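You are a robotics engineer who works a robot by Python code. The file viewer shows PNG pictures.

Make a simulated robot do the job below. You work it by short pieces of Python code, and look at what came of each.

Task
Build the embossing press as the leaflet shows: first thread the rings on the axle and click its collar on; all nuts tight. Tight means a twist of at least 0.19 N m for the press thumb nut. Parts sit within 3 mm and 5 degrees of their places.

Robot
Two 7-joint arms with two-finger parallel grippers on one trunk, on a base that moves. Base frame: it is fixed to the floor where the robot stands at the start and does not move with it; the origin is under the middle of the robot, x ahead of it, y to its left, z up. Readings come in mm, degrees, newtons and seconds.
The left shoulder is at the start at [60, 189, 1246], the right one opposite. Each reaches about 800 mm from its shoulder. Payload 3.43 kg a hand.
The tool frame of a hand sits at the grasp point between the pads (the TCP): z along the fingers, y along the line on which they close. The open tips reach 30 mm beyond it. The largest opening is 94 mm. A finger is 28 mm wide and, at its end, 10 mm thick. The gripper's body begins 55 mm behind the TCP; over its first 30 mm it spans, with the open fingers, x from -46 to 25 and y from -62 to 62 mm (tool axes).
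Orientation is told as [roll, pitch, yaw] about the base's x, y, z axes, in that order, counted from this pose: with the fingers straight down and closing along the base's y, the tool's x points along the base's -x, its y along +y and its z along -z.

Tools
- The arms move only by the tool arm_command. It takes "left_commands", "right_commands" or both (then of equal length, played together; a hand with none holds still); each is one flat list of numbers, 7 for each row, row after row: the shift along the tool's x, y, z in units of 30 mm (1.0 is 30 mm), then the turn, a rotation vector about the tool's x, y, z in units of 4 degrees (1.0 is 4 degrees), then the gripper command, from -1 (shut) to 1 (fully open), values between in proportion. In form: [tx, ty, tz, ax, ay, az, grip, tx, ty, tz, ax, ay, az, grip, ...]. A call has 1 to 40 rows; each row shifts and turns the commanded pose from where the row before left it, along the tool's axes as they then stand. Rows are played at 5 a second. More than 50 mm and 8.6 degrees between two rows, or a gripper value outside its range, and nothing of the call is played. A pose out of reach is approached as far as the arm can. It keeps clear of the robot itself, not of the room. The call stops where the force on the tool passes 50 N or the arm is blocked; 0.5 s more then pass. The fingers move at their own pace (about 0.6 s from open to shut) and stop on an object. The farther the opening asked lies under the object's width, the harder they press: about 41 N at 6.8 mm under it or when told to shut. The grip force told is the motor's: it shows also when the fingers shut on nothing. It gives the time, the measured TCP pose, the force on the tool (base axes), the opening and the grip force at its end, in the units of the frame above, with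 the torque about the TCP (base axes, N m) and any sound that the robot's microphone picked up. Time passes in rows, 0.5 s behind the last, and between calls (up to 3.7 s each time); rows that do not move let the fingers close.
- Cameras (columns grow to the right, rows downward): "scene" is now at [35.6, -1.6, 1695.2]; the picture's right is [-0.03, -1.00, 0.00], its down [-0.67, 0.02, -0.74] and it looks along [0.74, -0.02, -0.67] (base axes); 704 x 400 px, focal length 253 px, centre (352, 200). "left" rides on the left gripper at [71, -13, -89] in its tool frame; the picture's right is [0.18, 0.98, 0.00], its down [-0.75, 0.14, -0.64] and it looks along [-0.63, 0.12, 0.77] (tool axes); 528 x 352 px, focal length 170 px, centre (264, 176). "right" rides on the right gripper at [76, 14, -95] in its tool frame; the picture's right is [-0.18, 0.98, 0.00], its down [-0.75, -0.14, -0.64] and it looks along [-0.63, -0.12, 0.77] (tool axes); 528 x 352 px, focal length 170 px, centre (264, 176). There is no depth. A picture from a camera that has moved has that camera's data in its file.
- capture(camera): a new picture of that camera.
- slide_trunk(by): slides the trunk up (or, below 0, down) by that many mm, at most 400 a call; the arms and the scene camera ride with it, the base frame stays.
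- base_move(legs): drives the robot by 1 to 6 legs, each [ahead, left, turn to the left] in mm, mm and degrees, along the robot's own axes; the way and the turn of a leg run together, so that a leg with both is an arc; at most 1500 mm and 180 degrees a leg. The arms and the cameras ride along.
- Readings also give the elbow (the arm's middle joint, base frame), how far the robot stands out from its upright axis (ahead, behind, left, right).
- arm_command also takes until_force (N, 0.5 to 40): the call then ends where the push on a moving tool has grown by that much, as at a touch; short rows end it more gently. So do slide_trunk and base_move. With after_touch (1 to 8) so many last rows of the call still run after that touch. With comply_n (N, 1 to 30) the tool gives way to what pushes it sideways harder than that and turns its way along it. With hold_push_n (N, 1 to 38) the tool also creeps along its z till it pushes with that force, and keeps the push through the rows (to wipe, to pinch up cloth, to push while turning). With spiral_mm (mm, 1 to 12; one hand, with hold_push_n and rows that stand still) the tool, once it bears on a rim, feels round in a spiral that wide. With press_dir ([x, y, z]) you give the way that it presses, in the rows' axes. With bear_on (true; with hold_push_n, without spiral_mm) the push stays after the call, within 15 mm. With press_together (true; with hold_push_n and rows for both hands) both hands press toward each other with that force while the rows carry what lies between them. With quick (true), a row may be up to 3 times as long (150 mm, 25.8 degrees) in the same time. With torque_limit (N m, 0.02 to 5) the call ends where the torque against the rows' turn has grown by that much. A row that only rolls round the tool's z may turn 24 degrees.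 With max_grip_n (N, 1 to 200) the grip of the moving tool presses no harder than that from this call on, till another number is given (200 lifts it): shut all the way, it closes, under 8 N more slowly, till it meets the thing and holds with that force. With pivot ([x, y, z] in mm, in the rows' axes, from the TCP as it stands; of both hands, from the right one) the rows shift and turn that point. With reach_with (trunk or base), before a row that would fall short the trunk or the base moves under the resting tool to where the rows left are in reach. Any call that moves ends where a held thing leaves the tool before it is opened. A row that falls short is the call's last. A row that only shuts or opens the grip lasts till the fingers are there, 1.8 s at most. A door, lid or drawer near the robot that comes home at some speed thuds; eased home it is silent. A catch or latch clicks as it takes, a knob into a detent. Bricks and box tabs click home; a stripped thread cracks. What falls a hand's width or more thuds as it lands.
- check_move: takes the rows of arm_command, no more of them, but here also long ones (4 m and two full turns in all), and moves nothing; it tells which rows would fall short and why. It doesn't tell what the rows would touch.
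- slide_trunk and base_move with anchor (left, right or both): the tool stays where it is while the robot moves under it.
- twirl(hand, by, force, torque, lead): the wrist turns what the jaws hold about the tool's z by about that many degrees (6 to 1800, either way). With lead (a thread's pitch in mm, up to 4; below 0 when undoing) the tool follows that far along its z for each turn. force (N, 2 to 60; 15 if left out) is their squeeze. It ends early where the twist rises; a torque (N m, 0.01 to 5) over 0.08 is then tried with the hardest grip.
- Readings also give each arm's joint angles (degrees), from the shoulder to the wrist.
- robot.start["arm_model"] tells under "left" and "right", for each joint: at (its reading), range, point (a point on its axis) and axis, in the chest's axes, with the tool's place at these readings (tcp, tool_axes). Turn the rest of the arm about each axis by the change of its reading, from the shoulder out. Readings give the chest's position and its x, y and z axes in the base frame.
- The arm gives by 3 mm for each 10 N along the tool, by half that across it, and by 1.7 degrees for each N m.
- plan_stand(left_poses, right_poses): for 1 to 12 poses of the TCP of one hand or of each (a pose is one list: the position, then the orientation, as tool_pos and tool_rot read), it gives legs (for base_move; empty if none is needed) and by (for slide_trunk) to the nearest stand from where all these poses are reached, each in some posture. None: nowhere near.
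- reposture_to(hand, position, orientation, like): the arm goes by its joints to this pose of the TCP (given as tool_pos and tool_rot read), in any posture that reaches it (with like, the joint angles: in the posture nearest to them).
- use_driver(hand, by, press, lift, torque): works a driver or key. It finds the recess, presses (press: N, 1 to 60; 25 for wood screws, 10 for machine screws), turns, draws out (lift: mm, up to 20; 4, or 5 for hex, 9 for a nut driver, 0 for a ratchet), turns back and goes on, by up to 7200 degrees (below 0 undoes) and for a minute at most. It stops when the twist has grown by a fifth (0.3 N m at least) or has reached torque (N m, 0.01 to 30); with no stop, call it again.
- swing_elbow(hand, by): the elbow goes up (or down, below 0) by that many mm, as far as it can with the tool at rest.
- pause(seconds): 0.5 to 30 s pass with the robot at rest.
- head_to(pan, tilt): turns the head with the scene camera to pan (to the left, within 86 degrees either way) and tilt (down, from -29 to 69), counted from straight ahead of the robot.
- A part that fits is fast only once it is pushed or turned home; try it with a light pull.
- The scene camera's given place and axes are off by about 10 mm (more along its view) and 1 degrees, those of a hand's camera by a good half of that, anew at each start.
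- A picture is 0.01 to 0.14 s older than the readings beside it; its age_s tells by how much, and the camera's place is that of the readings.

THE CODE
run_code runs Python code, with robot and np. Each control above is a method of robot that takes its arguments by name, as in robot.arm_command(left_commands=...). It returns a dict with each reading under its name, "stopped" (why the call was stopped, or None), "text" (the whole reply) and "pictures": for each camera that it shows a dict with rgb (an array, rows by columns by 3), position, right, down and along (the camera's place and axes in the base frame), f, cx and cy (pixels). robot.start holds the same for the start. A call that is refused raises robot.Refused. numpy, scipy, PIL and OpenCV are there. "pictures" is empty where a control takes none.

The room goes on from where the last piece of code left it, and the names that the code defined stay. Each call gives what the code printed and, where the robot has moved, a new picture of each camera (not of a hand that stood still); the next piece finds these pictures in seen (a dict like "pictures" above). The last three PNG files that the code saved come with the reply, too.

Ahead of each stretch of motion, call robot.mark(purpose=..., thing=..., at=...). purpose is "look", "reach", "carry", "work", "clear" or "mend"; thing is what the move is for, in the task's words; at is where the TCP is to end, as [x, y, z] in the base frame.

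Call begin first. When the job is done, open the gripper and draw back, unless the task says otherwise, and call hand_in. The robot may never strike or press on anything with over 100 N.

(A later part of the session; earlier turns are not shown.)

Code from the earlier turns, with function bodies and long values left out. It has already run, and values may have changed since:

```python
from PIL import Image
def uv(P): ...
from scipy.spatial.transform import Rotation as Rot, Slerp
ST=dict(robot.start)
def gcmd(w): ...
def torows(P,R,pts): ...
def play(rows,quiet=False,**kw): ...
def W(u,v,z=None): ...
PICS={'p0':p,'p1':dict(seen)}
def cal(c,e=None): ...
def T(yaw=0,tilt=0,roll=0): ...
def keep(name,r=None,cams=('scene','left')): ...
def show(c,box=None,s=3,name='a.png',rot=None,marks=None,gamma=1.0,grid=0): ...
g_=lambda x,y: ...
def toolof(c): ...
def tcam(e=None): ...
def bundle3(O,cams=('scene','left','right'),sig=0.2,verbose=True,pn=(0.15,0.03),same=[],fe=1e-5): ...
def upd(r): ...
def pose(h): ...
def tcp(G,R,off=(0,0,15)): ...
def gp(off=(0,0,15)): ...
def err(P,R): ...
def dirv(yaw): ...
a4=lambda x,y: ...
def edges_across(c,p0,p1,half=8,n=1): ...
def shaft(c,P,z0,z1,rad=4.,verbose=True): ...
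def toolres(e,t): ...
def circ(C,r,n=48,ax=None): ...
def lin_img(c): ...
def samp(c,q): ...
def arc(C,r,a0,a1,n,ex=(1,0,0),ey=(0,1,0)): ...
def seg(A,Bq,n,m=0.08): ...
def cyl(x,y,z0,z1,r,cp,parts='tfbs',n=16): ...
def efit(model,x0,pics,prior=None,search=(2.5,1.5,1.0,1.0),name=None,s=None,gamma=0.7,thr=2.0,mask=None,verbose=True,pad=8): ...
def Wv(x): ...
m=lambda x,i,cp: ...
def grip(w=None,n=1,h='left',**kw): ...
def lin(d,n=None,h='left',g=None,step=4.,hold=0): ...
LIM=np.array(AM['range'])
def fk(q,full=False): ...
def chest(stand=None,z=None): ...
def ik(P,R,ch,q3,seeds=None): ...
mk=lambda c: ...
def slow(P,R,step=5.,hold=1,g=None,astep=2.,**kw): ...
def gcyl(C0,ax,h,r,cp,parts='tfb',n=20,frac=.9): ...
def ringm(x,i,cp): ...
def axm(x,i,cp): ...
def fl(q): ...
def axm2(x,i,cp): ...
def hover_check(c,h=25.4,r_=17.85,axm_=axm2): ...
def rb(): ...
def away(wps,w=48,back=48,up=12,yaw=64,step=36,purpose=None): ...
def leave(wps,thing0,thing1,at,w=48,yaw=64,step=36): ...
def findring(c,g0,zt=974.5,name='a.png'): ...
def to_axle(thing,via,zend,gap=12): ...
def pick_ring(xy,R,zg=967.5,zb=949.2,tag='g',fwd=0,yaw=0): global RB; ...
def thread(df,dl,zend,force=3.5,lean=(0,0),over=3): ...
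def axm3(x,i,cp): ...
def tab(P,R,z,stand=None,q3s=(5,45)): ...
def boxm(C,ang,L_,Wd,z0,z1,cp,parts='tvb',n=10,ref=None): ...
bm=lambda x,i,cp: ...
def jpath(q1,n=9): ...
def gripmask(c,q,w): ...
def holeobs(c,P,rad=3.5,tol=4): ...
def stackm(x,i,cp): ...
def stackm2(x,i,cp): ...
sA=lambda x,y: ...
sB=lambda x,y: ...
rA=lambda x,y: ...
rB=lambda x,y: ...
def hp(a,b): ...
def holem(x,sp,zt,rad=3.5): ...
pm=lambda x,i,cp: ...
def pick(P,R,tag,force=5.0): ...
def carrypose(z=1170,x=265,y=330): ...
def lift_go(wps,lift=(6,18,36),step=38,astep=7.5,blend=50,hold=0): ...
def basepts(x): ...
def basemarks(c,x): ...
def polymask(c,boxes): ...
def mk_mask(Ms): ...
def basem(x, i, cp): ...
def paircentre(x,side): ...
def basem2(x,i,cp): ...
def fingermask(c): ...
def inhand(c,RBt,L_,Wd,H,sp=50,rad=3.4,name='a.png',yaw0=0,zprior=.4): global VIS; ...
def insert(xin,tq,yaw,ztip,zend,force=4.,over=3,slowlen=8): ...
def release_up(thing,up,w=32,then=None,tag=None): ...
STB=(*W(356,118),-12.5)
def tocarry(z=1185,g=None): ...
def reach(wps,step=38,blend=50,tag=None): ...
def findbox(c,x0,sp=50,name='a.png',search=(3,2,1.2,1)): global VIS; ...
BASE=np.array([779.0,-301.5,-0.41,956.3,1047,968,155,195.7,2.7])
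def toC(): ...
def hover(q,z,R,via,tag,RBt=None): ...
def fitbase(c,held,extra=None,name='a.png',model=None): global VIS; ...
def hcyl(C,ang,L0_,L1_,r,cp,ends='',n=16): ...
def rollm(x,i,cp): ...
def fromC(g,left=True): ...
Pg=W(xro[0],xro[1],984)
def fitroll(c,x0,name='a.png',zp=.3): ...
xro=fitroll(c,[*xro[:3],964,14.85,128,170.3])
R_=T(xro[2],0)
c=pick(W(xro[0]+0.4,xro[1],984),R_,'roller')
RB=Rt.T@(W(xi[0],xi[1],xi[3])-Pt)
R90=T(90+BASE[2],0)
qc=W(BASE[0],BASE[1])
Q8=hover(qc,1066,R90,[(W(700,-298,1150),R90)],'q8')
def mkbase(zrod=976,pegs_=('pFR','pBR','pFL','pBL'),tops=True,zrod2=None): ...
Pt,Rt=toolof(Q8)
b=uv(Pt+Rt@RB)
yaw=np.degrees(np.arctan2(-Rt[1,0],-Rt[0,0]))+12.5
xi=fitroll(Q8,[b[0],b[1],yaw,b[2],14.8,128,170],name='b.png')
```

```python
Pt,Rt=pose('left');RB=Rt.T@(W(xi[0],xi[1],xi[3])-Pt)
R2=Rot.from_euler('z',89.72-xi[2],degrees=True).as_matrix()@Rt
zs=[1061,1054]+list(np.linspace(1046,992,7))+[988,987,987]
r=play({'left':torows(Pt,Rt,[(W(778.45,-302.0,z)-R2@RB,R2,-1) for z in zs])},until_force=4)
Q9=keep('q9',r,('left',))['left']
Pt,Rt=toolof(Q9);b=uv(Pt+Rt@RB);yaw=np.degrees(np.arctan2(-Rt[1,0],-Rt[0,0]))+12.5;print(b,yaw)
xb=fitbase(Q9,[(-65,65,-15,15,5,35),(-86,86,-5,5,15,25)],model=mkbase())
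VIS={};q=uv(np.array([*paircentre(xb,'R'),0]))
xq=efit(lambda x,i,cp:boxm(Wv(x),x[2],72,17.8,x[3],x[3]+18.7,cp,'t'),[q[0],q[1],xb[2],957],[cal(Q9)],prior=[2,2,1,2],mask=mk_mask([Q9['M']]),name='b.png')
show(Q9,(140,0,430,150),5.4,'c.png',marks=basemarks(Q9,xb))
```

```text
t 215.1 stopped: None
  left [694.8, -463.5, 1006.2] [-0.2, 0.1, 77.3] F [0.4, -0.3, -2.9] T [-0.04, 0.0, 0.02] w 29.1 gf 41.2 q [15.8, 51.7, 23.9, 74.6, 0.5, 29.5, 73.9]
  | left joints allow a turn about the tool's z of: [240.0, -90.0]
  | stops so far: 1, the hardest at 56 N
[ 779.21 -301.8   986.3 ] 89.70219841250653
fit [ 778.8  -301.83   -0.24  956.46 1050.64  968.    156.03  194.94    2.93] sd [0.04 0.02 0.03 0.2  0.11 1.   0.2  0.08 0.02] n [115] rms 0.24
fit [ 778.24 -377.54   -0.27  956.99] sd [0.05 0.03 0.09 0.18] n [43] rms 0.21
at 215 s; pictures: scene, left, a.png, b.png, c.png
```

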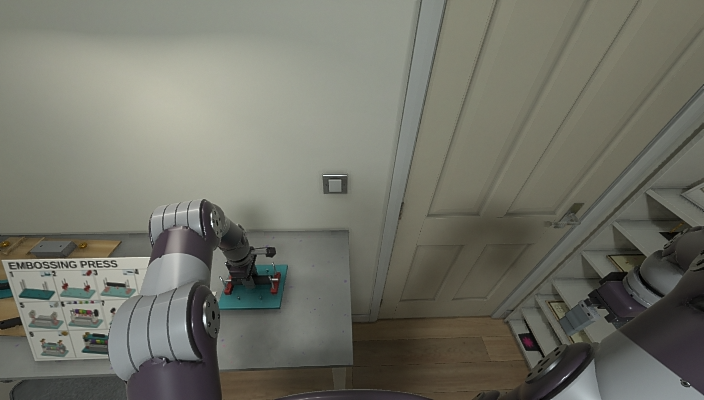

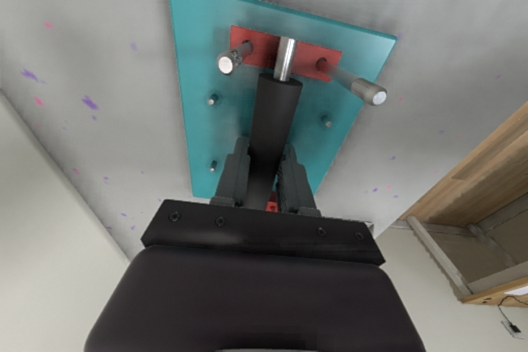

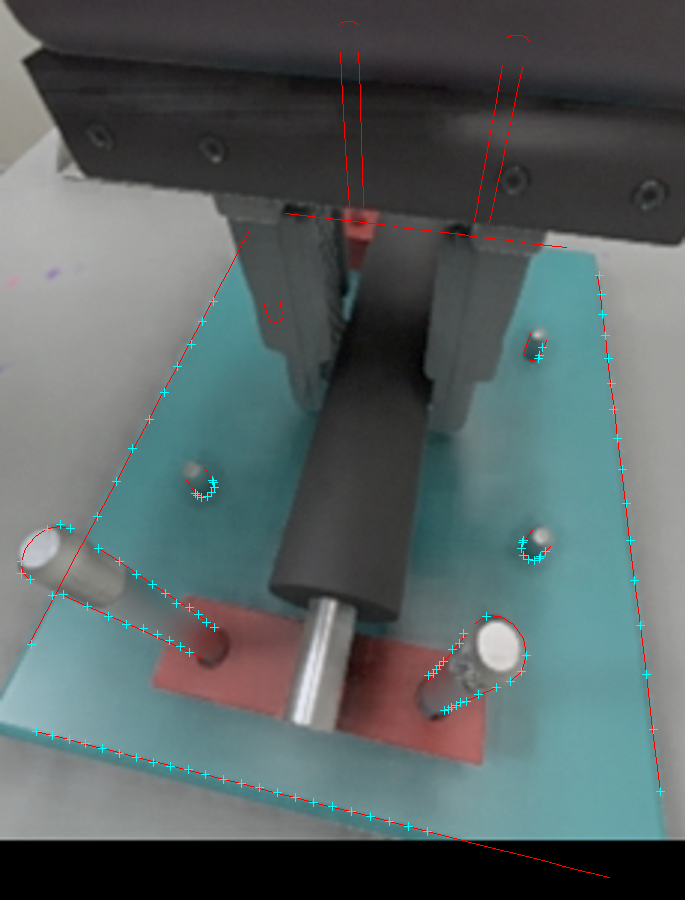

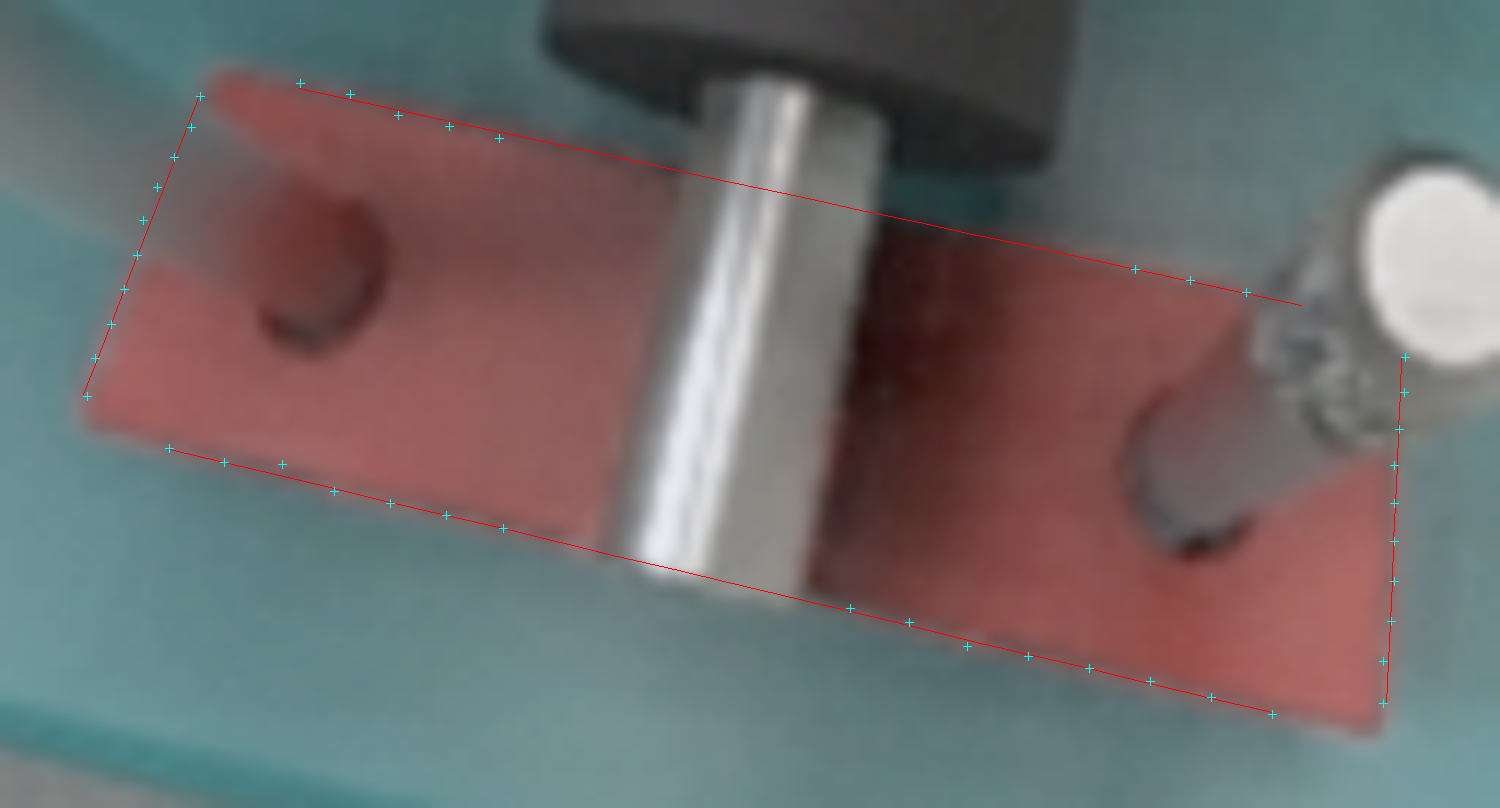

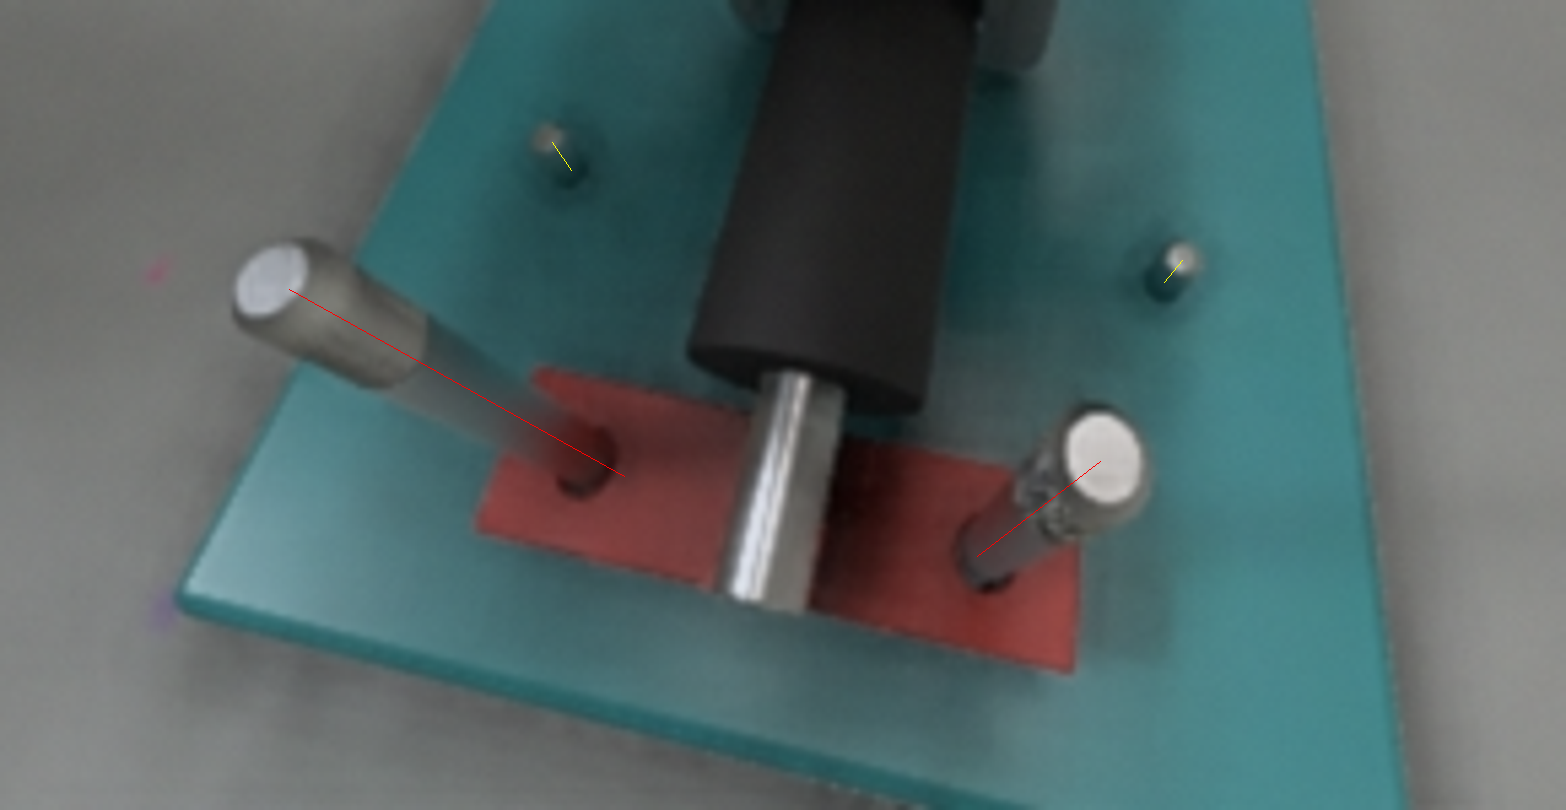

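```python
Pt,Rt=pose('left');d=W(-0.5,0,0)
r=play({'left':torows(Pt,Rt,[(Pt+d-[0,0,z],Rt,-1) for z in np.arange(2,17,2)])},until_force=5)
Pt,Rt=pose('left');print(uv(Pt+Rt@RB))
Q10=keep('q10',r,('left',))['left'];show(Q10,(140,0,430,150),5.4,'c.png')
```

```text
t 217.2 stopped: stopped in row 8 (left hand): the force on the tool changed by as much as was asked; the commanded pose now lies on the row's line, as far along as the tool got
  left [694.7, -462.7, 995.4] [-0.2, 0.0, 77.3] F [1.2, -0.3, 0.5] T [0.15, -0.05, -0.02] w 29.1 gf 41.3 q [15.7, 53.3, 24.0, 73.6, 0.1, 28.8, 74.3]
  | left joints allow a turn about the tool's z of: [240.0, -90.0]
  | stops so far: 1, the hardest at 56 N
  | stopped in row 8 (left hand): the force on the tool changed by as much as was asked; the commanded pose now lies on the row's line, as far along as the tool got
[ 780.06 -300.47  975.51]
at 217 s; pictures: scene, left, c.png
```

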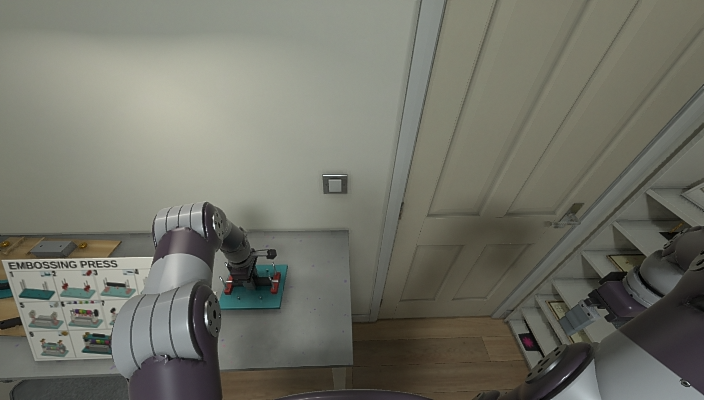

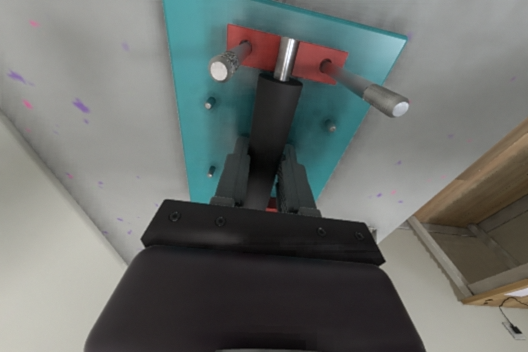

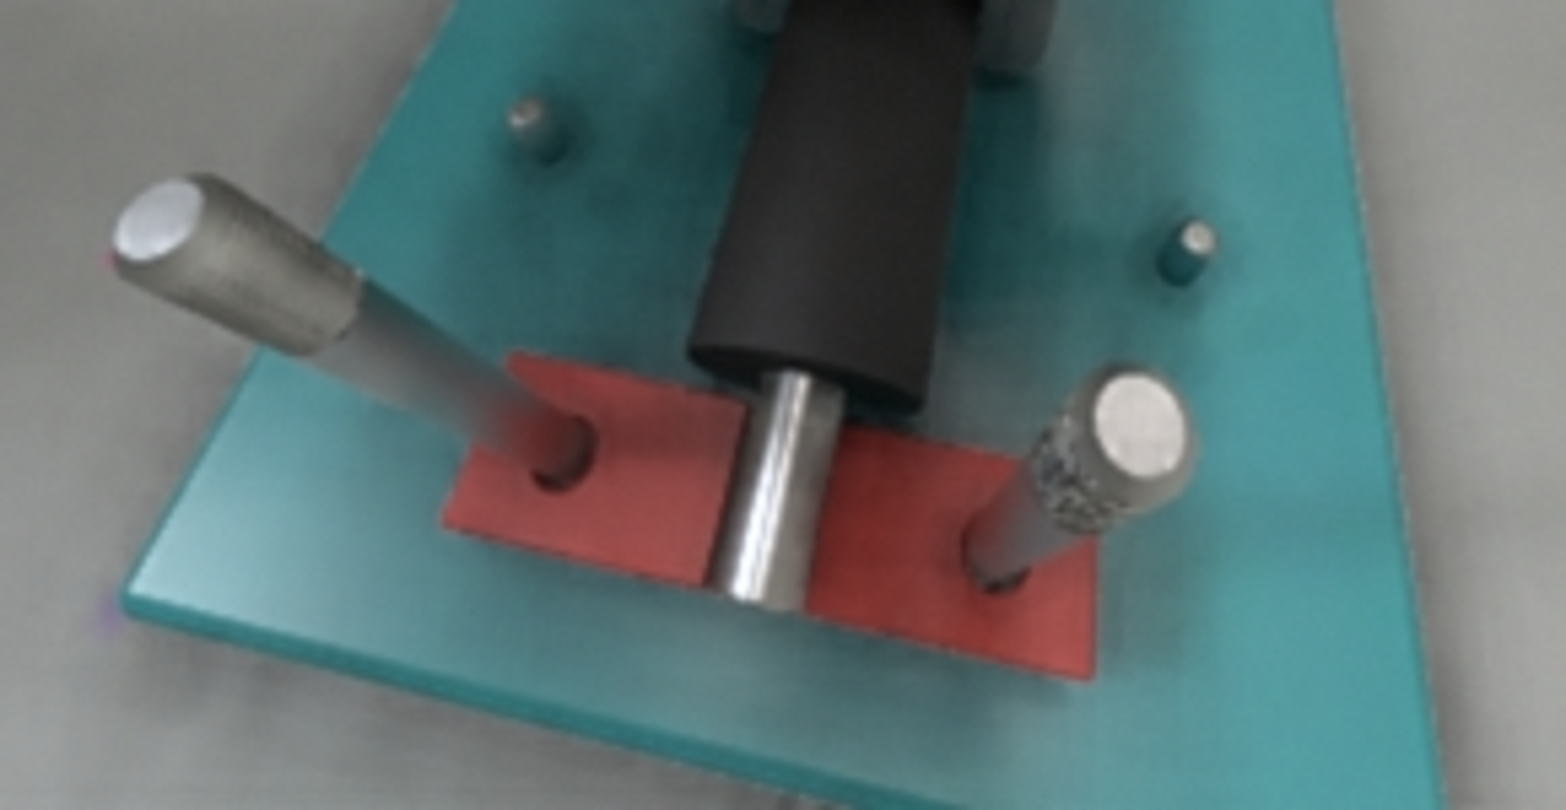

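```python
import inspect
show(PICS['p0']['scene'],None,2,'a.png')
r=robot.capture(camera='scene');Image.fromarray(r['pictures']['scene']['rgb']).resize((1408,800),Image.BICUBIC).save('b.png')
```

```text
at 217 s; pictures: a.png, b.png
```

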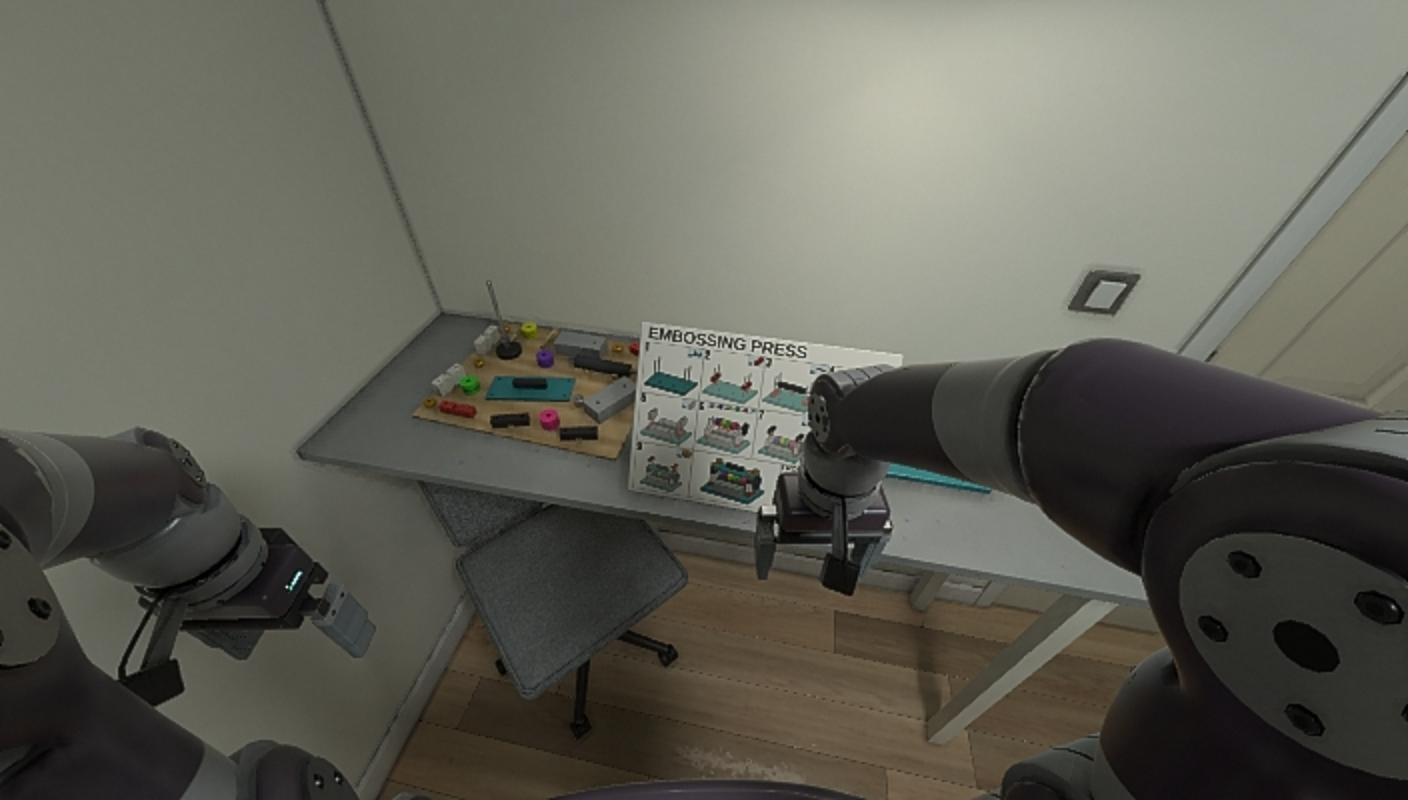

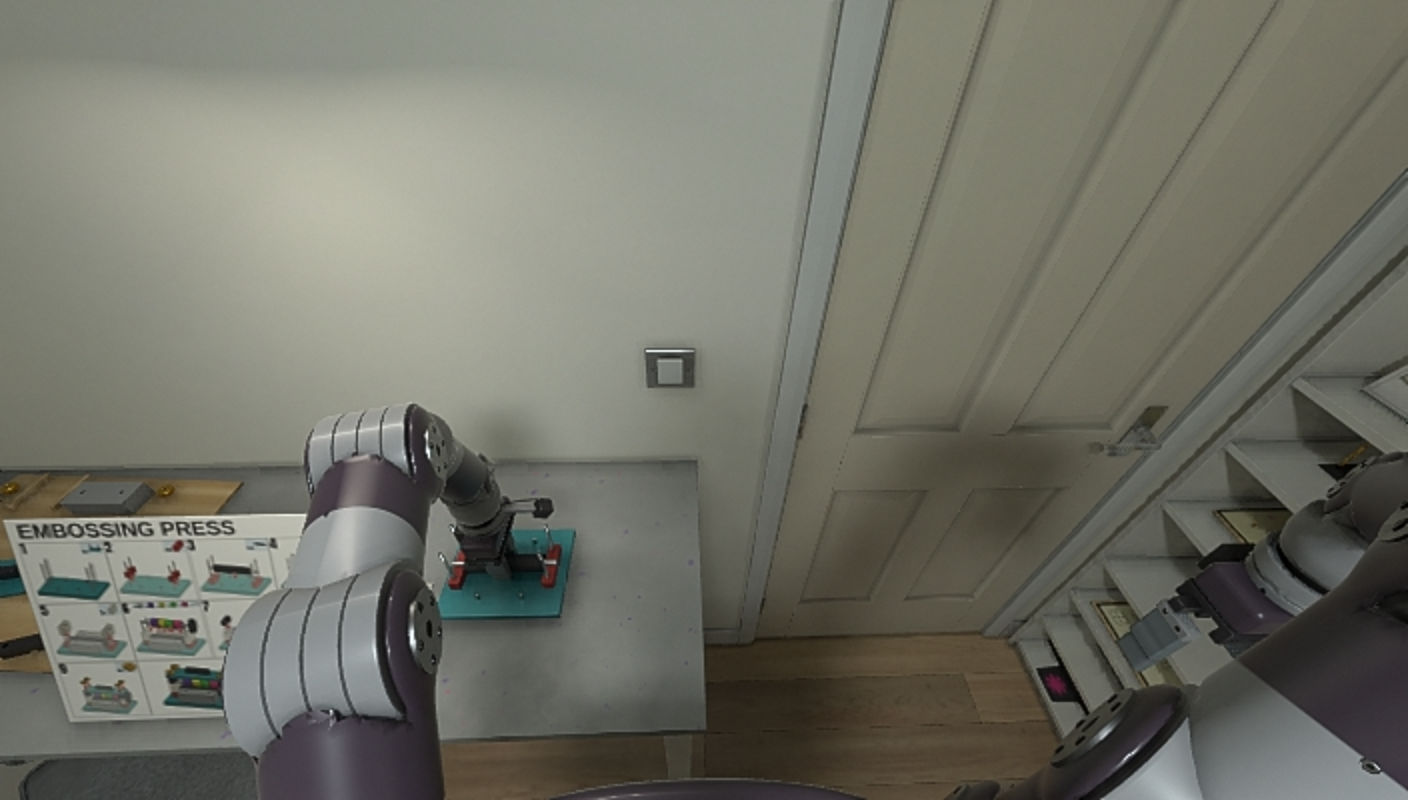

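```python
c=release_up('roller',110,w=44)
Q11=c
rods,pegs=basepts(BASE)
show(c,(100,0,430,260),4,'a.png',gamma=.7)
```

```text
t 219.7 stopped: None
  left [695.4, -462.8, 1104.9] [-0.2, -0.1, 77.2] F [-0.2, 0.0, 0.3] T [-0.01, -0.01, 0.0] w 43.9 gf 0.1 q [15.7, 38.7, 21.1, 81.0, 0.0, 38.9, 74.4]
  | left joints allow a turn about the tool's z of: [240.0, -90.0]
  | stops so far: 1, the hardest at 56 N
at 220 s; pictures: scene, left, a.png
```

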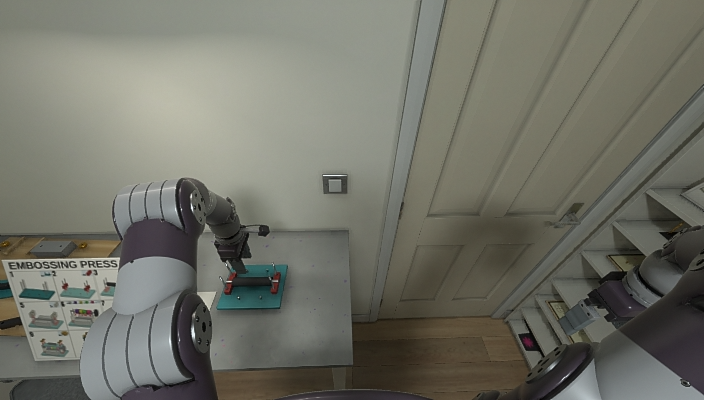

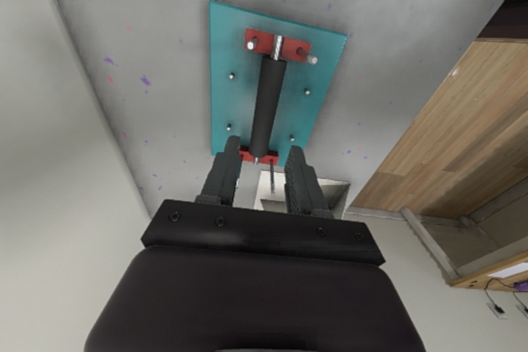

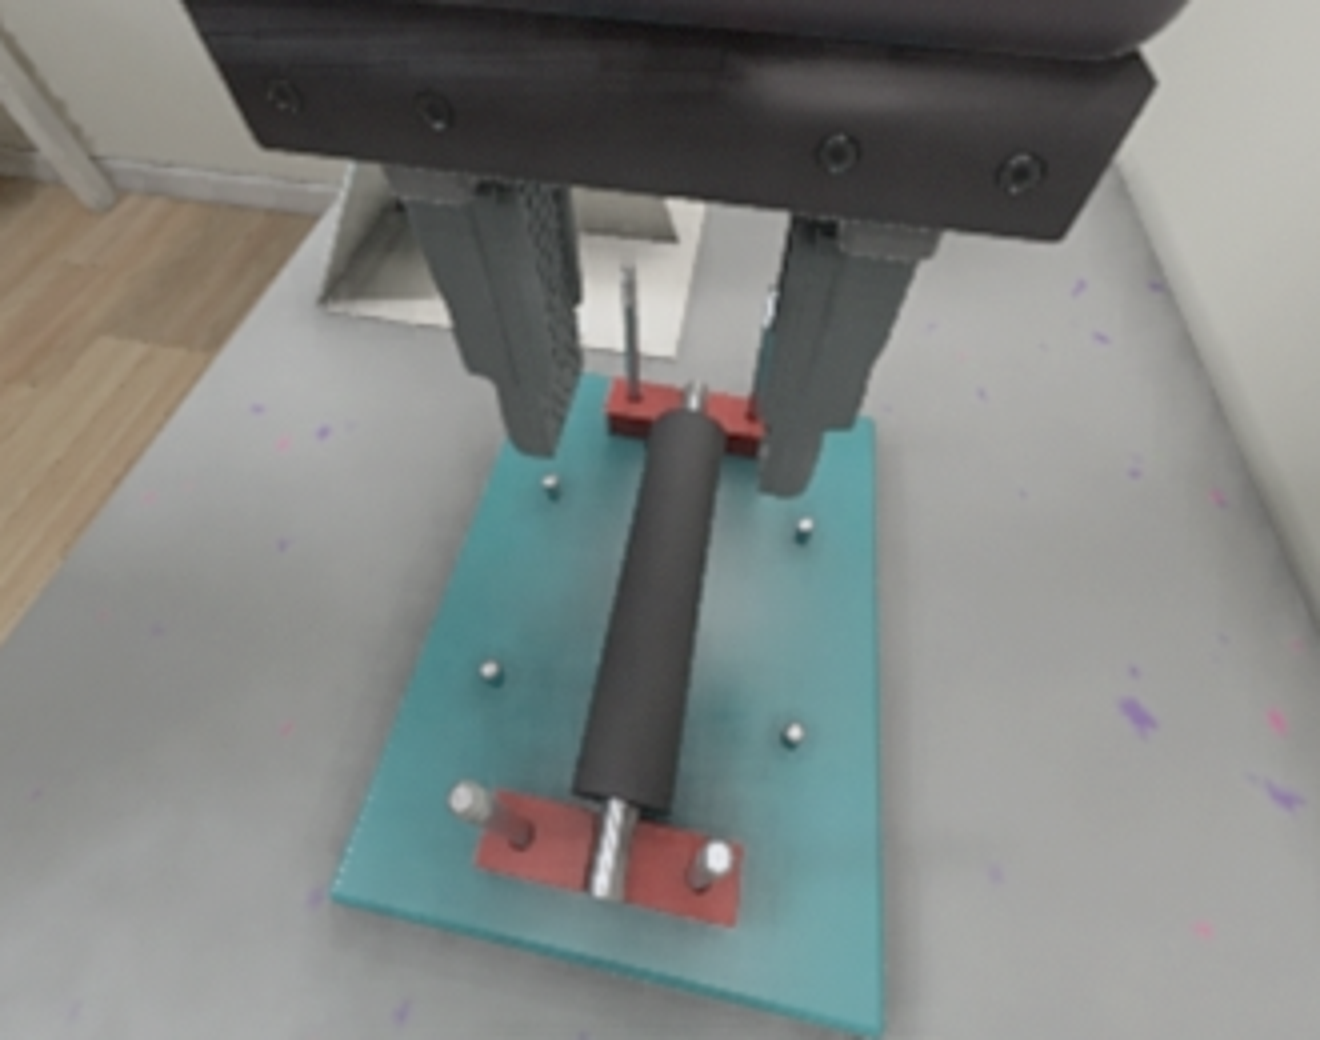

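```python
xb=fitbase(Q11,[],name='a.png',model=mkbase())
print(xb)
for k in ['p1','p2','p3','p4','p36','p37','q0']:
    print(k,{kk:(np.round(uv(np.array(v['position']))),) for kk,v in PICS[k].items()})
```

```text
fit [ 777.68 -301.14   -0.35  957.16 1049.37  968.    154.97  195.05    2.75] sd [0.05 0.05 0.03 0.21 0.23 1.   0.2  0.13 0.03] n [186] rms 0.26
[ 777.68 -301.14   -0.35  957.16 1049.37  968.    154.97  195.05    2.75]
p1 {'scene': (array([ 316.,   -2., 1695.]),), 'right': (array([ 435., -456., 1305.]),), 'left': (array([ 464.,  350., 1297.]),)}
p2 {'scene': (array([ 390.,  122., 1695.]),), 'left': (array([ 540.,  474., 1296.]),), 'right': (array([ 508., -332., 1304.]),)}
p3 {'scene': (array([ 390.,  121., 1693.]),), 'left': (array([ 588.,  440., 1144.]),)}
p4 {'scene': (array([ 390.,  122., 1693.]),), 'left': (array([ 741.,  516., 1141.]),)}
p36 {'left': (array([ 591.,  685., 1257.]),)}
p37 {'left': (array([ 697.,  563., 1109.]),)}
q0 {'left': (array([ 482., -283., 1258.]),), 'scene': (array([ 319., -601., 1719.]),), 'right': (array([  437., -1056.,  1327.]),)}
at 220 s; pictures: a.png
```

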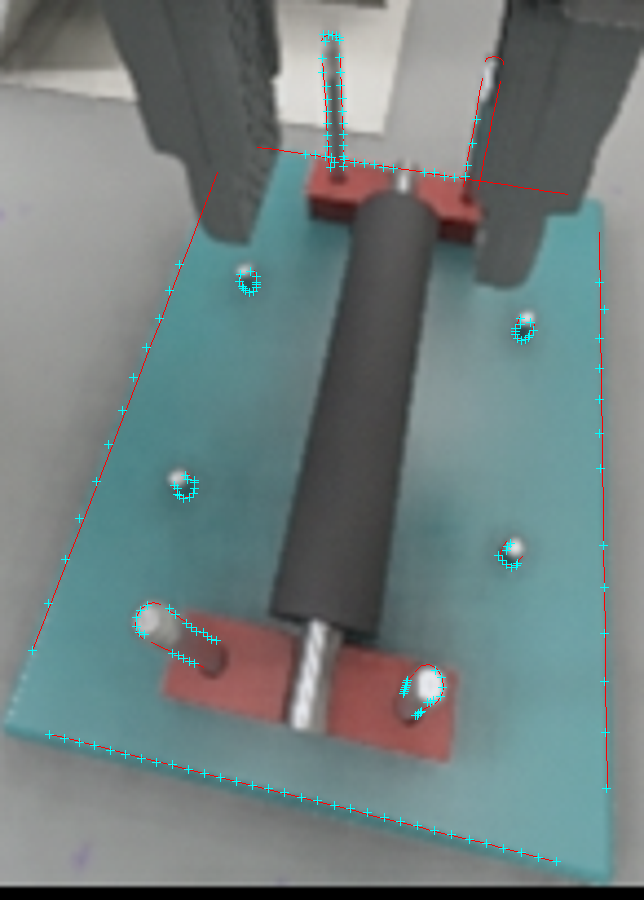

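```python
for k in ['xr','xr0','xr1','xro']:
    if k in globals(): print(k,globals()[k])
x=fitroll(Q11,[777.7,-301.1,89.7,975.5,14.5,124,168],name='a.png',zp=.5)
show(PICS['p2']['scene'],(330,130,620,350),5,'b.png')
show(PICS['p1']['scene'],(290,140,520,310),6,'c.png')
```

```text
xr [ 624.28  787.27 1143.6    -0.66   -0.26   15.01   12.08    4.96]
xr1 [683.16 634.5   87.32  72.21  17.87 949.42 968.35   3.31]
xro [874.34 392.94  86.77 963.55  14.77 127.86 169.93]
fit [ 778.28 -301.5    89.81  977.7    14.58  124.84  168.42] sd [0.05 0.12 0.06 0.33 0.05 0.23 0.23] n [103] rms 0.24
at 220 s; pictures: a.png, b.png, c.png
```

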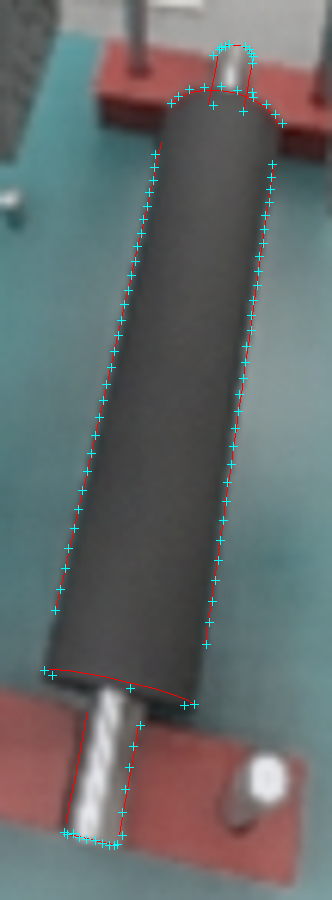

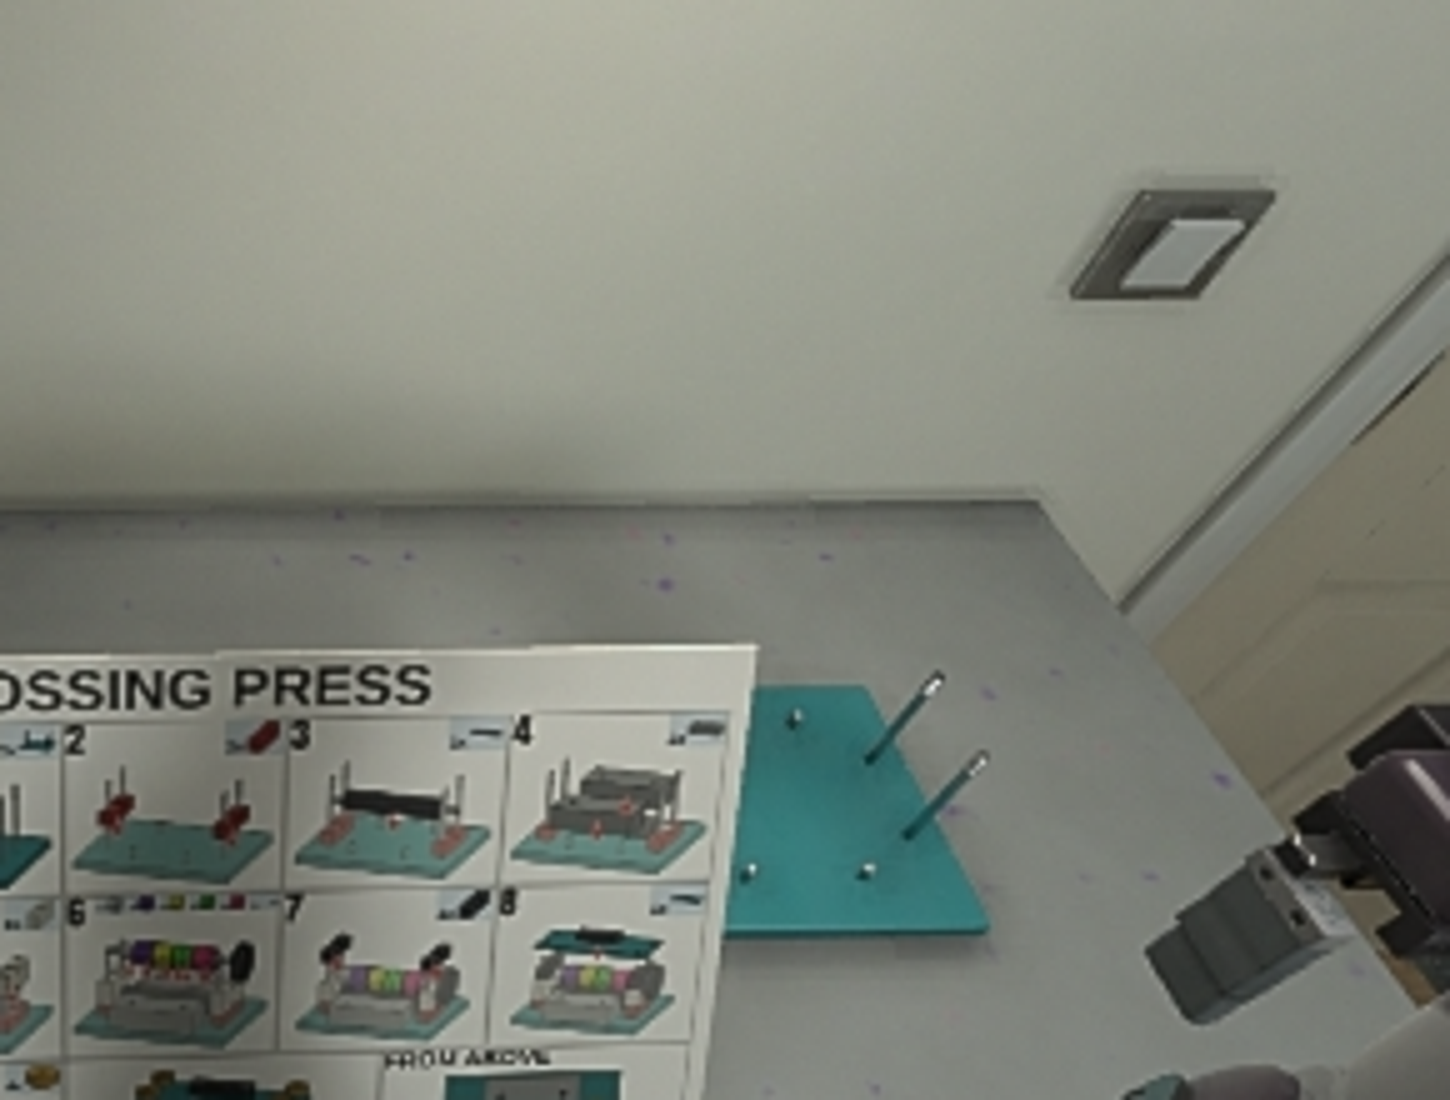

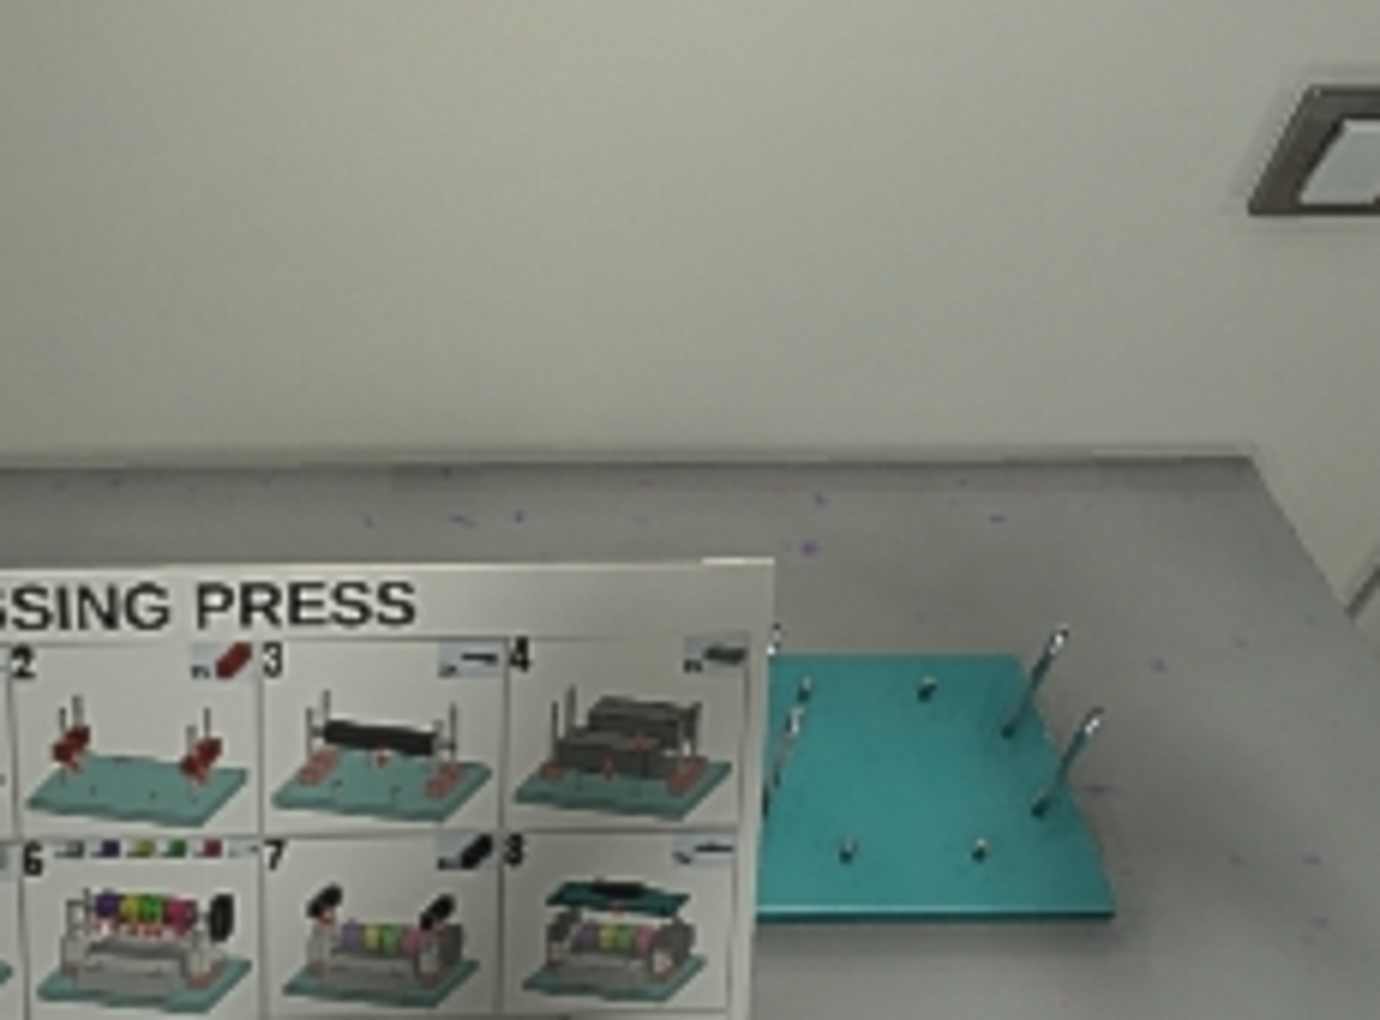

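```python
print(STB, uv(np.array([STB[0],STB[1],0])), ST['chest position'], LIM)
for z in (1200,1250,1290,1323,1360):
    print(z,'grey1',tab(W(934.4,467.3,1002),T(88.8,0),z,STB),tab(W(934.4,467.3,1060),T(88.8,0),z,STB))
    print(z,'grey2',tab(W(771,337,1002),T(-32.2,0),z,STB))
show(PICS['p37']['left'],(60,0,470,240),3.4,'a.png',gamma=.7)
show(PICS['reach58']['left'],(60,0,470,240),3.4,'b.png',gamma=.7)
```

```text
(np.float64(373.1012529793924), np.float64(38.15042627818751), -12.5) [356. 118.   0.] [142.7, -655.4, 1325.2] [[-129.  129.]
 [ -18.  155.]
 [ -26.   95.]
 [   2.  147.]
 [-164.  164.]
 [-115.   55.]
 [-172.  172.]]
1200 grey1 [] []
1200 grey2 [[5, 33, 5, 117, 0, 25, -37], [5, 11, 45, 91, 0, 33, -37]]
1250 grey1 [[17, 65, 5, 56, 0, 54, 72]] []
1250 grey2 [[5, 41, 5, 116, 0, 17, -37], [5, 19, 45, 91, 0, 25, -37]]
1290 grey1 [[17, 70, 5, 54, 0, 51, 72]] []
1290 grey2 [[5, 48, 5, 115, 0, 12, -37], [5, 27, 45, 89, 0, 20, -37]]
1323 grey1 [[17, 75, 5, 51, 0, 49, 72]] [[17, 67, 5, 56, 0, 52, 72]]
1323 grey2 [[5, 54, 5, 112, 0, 9, -37], [5, 33, 45, 86, 0, 16, -37]]
1360 grey1 [[17, 81, 5, 45, 0, 49, 72]] [[17, 72, 5, 53, 0, 50, 72]]
1360 grey2 [[5, 61, 5, 109, 0, 5, -37], [5, 40, 45, 82, 0, 13, -37]]
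at 220 s; pictures: a.png, b.png
```

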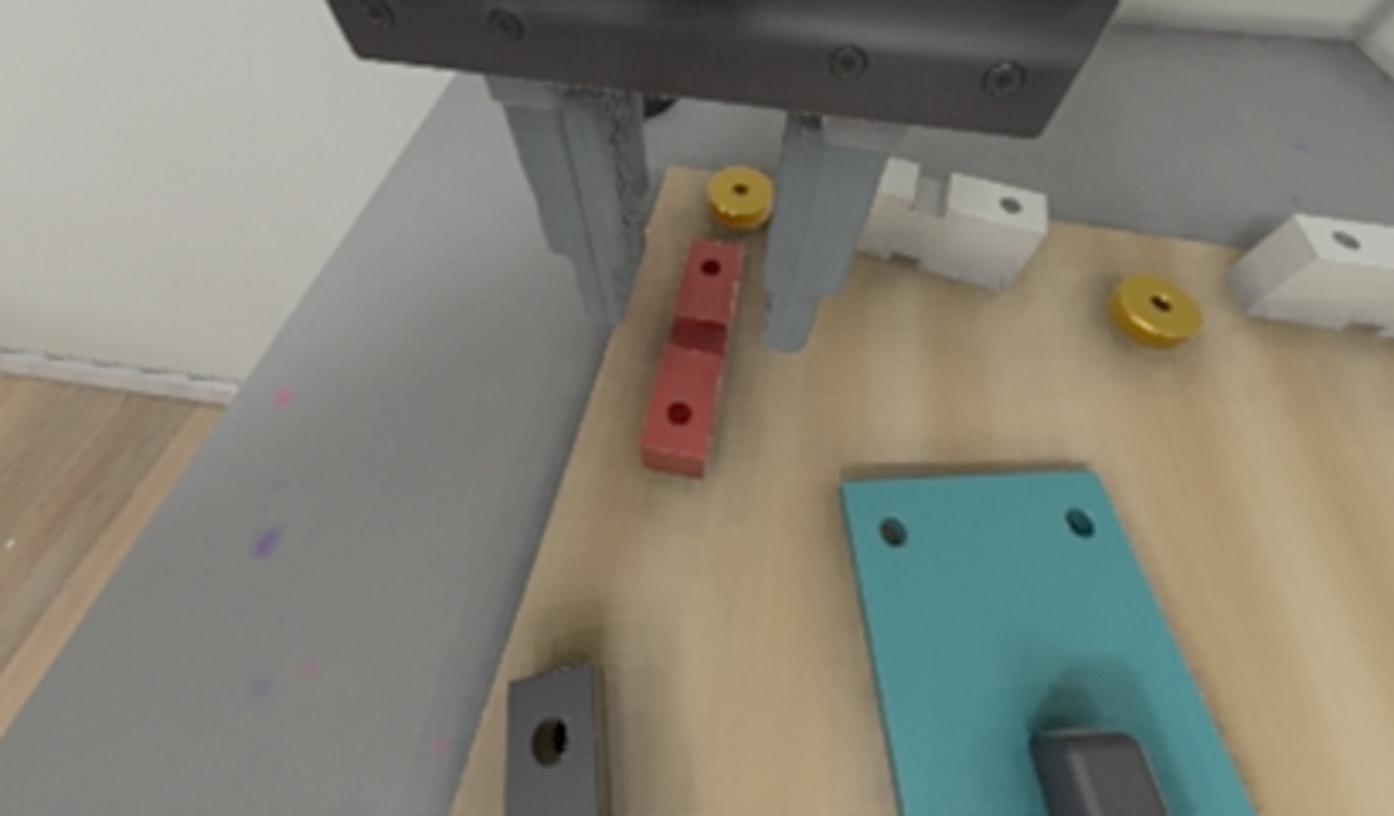

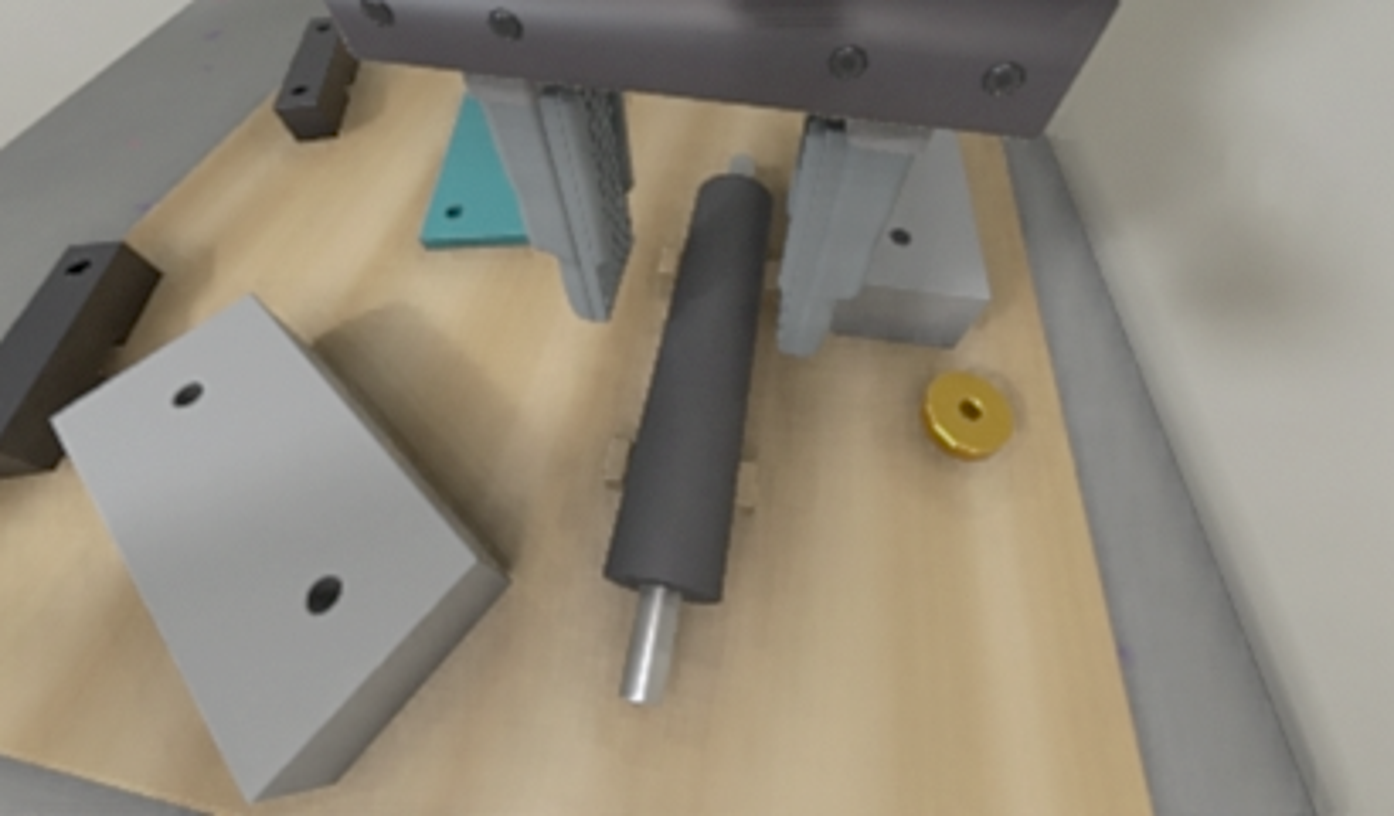

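```python
Rg2=T(-32.2,0)
robot.mark(purpose='reach',thing='grey block',at=list(map(float,W(771,337,1002))))
fromC(gcmd(68),left=False)
c=reach([(W(700,375,1130),T(-20,0)),(W(771,337,1085),Rg2),(W(771,337,1035),Rg2)],tag='reach_grey2')
xg=findbox(c,[771,337,-32.2,109,49,949.2,981.3,3.4],70)
```

```text
t 223.2 stopped: None
  left [473.5, -393.3, 1184.7] [-0.1, 0.0, -13.0] F [-0.2, 0.4, -0.7] T [-0.02, 0.0, -0.01] w 67.8 gf 0.1 q [34.5, -3.5, 29.6, 125.6, 0.2, 28.4, -34.7]
  | left joints allow a turn about the tool's z of: [130.0, -200.0]
  | stops so far: 1, the hardest at 56 N
t 227.0 stopped: None
  | stops so far: 1, the hardest at 56 N
  base [371.9   44.3  -12.26] [369.1, 41.2, -12.4] chest [371.9, 44.3, 1324.9] out [321.0, 259.0, 386.0, 530.0]
[353.5  123.74   0.  ]
every row is in reach 9
t 230.0 stopped: None
  left [825.3, 160.8, 1036.5] [0.3, 0.1, -44.6] F [-0.2, -0.1, 0.4] T [-0.02, 0.01, 0.02] w 67.8 gf 0.0 q [4.0, 32.2, 34.9, 95.8, -0.7, 17.0, -35.6]
  | left joints allow a turn about the tool's z of: [130.0, -200.0]
  | stops so far: 1, the hardest at 56 N
  miss uvz [ 1.7  -1.2   1.56] deg [ 0.3  -0.09  0.1 ] | reading-cam [-1.76  0.2  -0.06]
fit [773.92 336.99 -32.26 109.45  49.53 948.96 981.81   3.28] sd [0.1  0.06 0.08 0.17 0.1  0.27 0.2  0.06] n [113] rms 0.21
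at 230 s; pictures: scene, right, left, a.png
```

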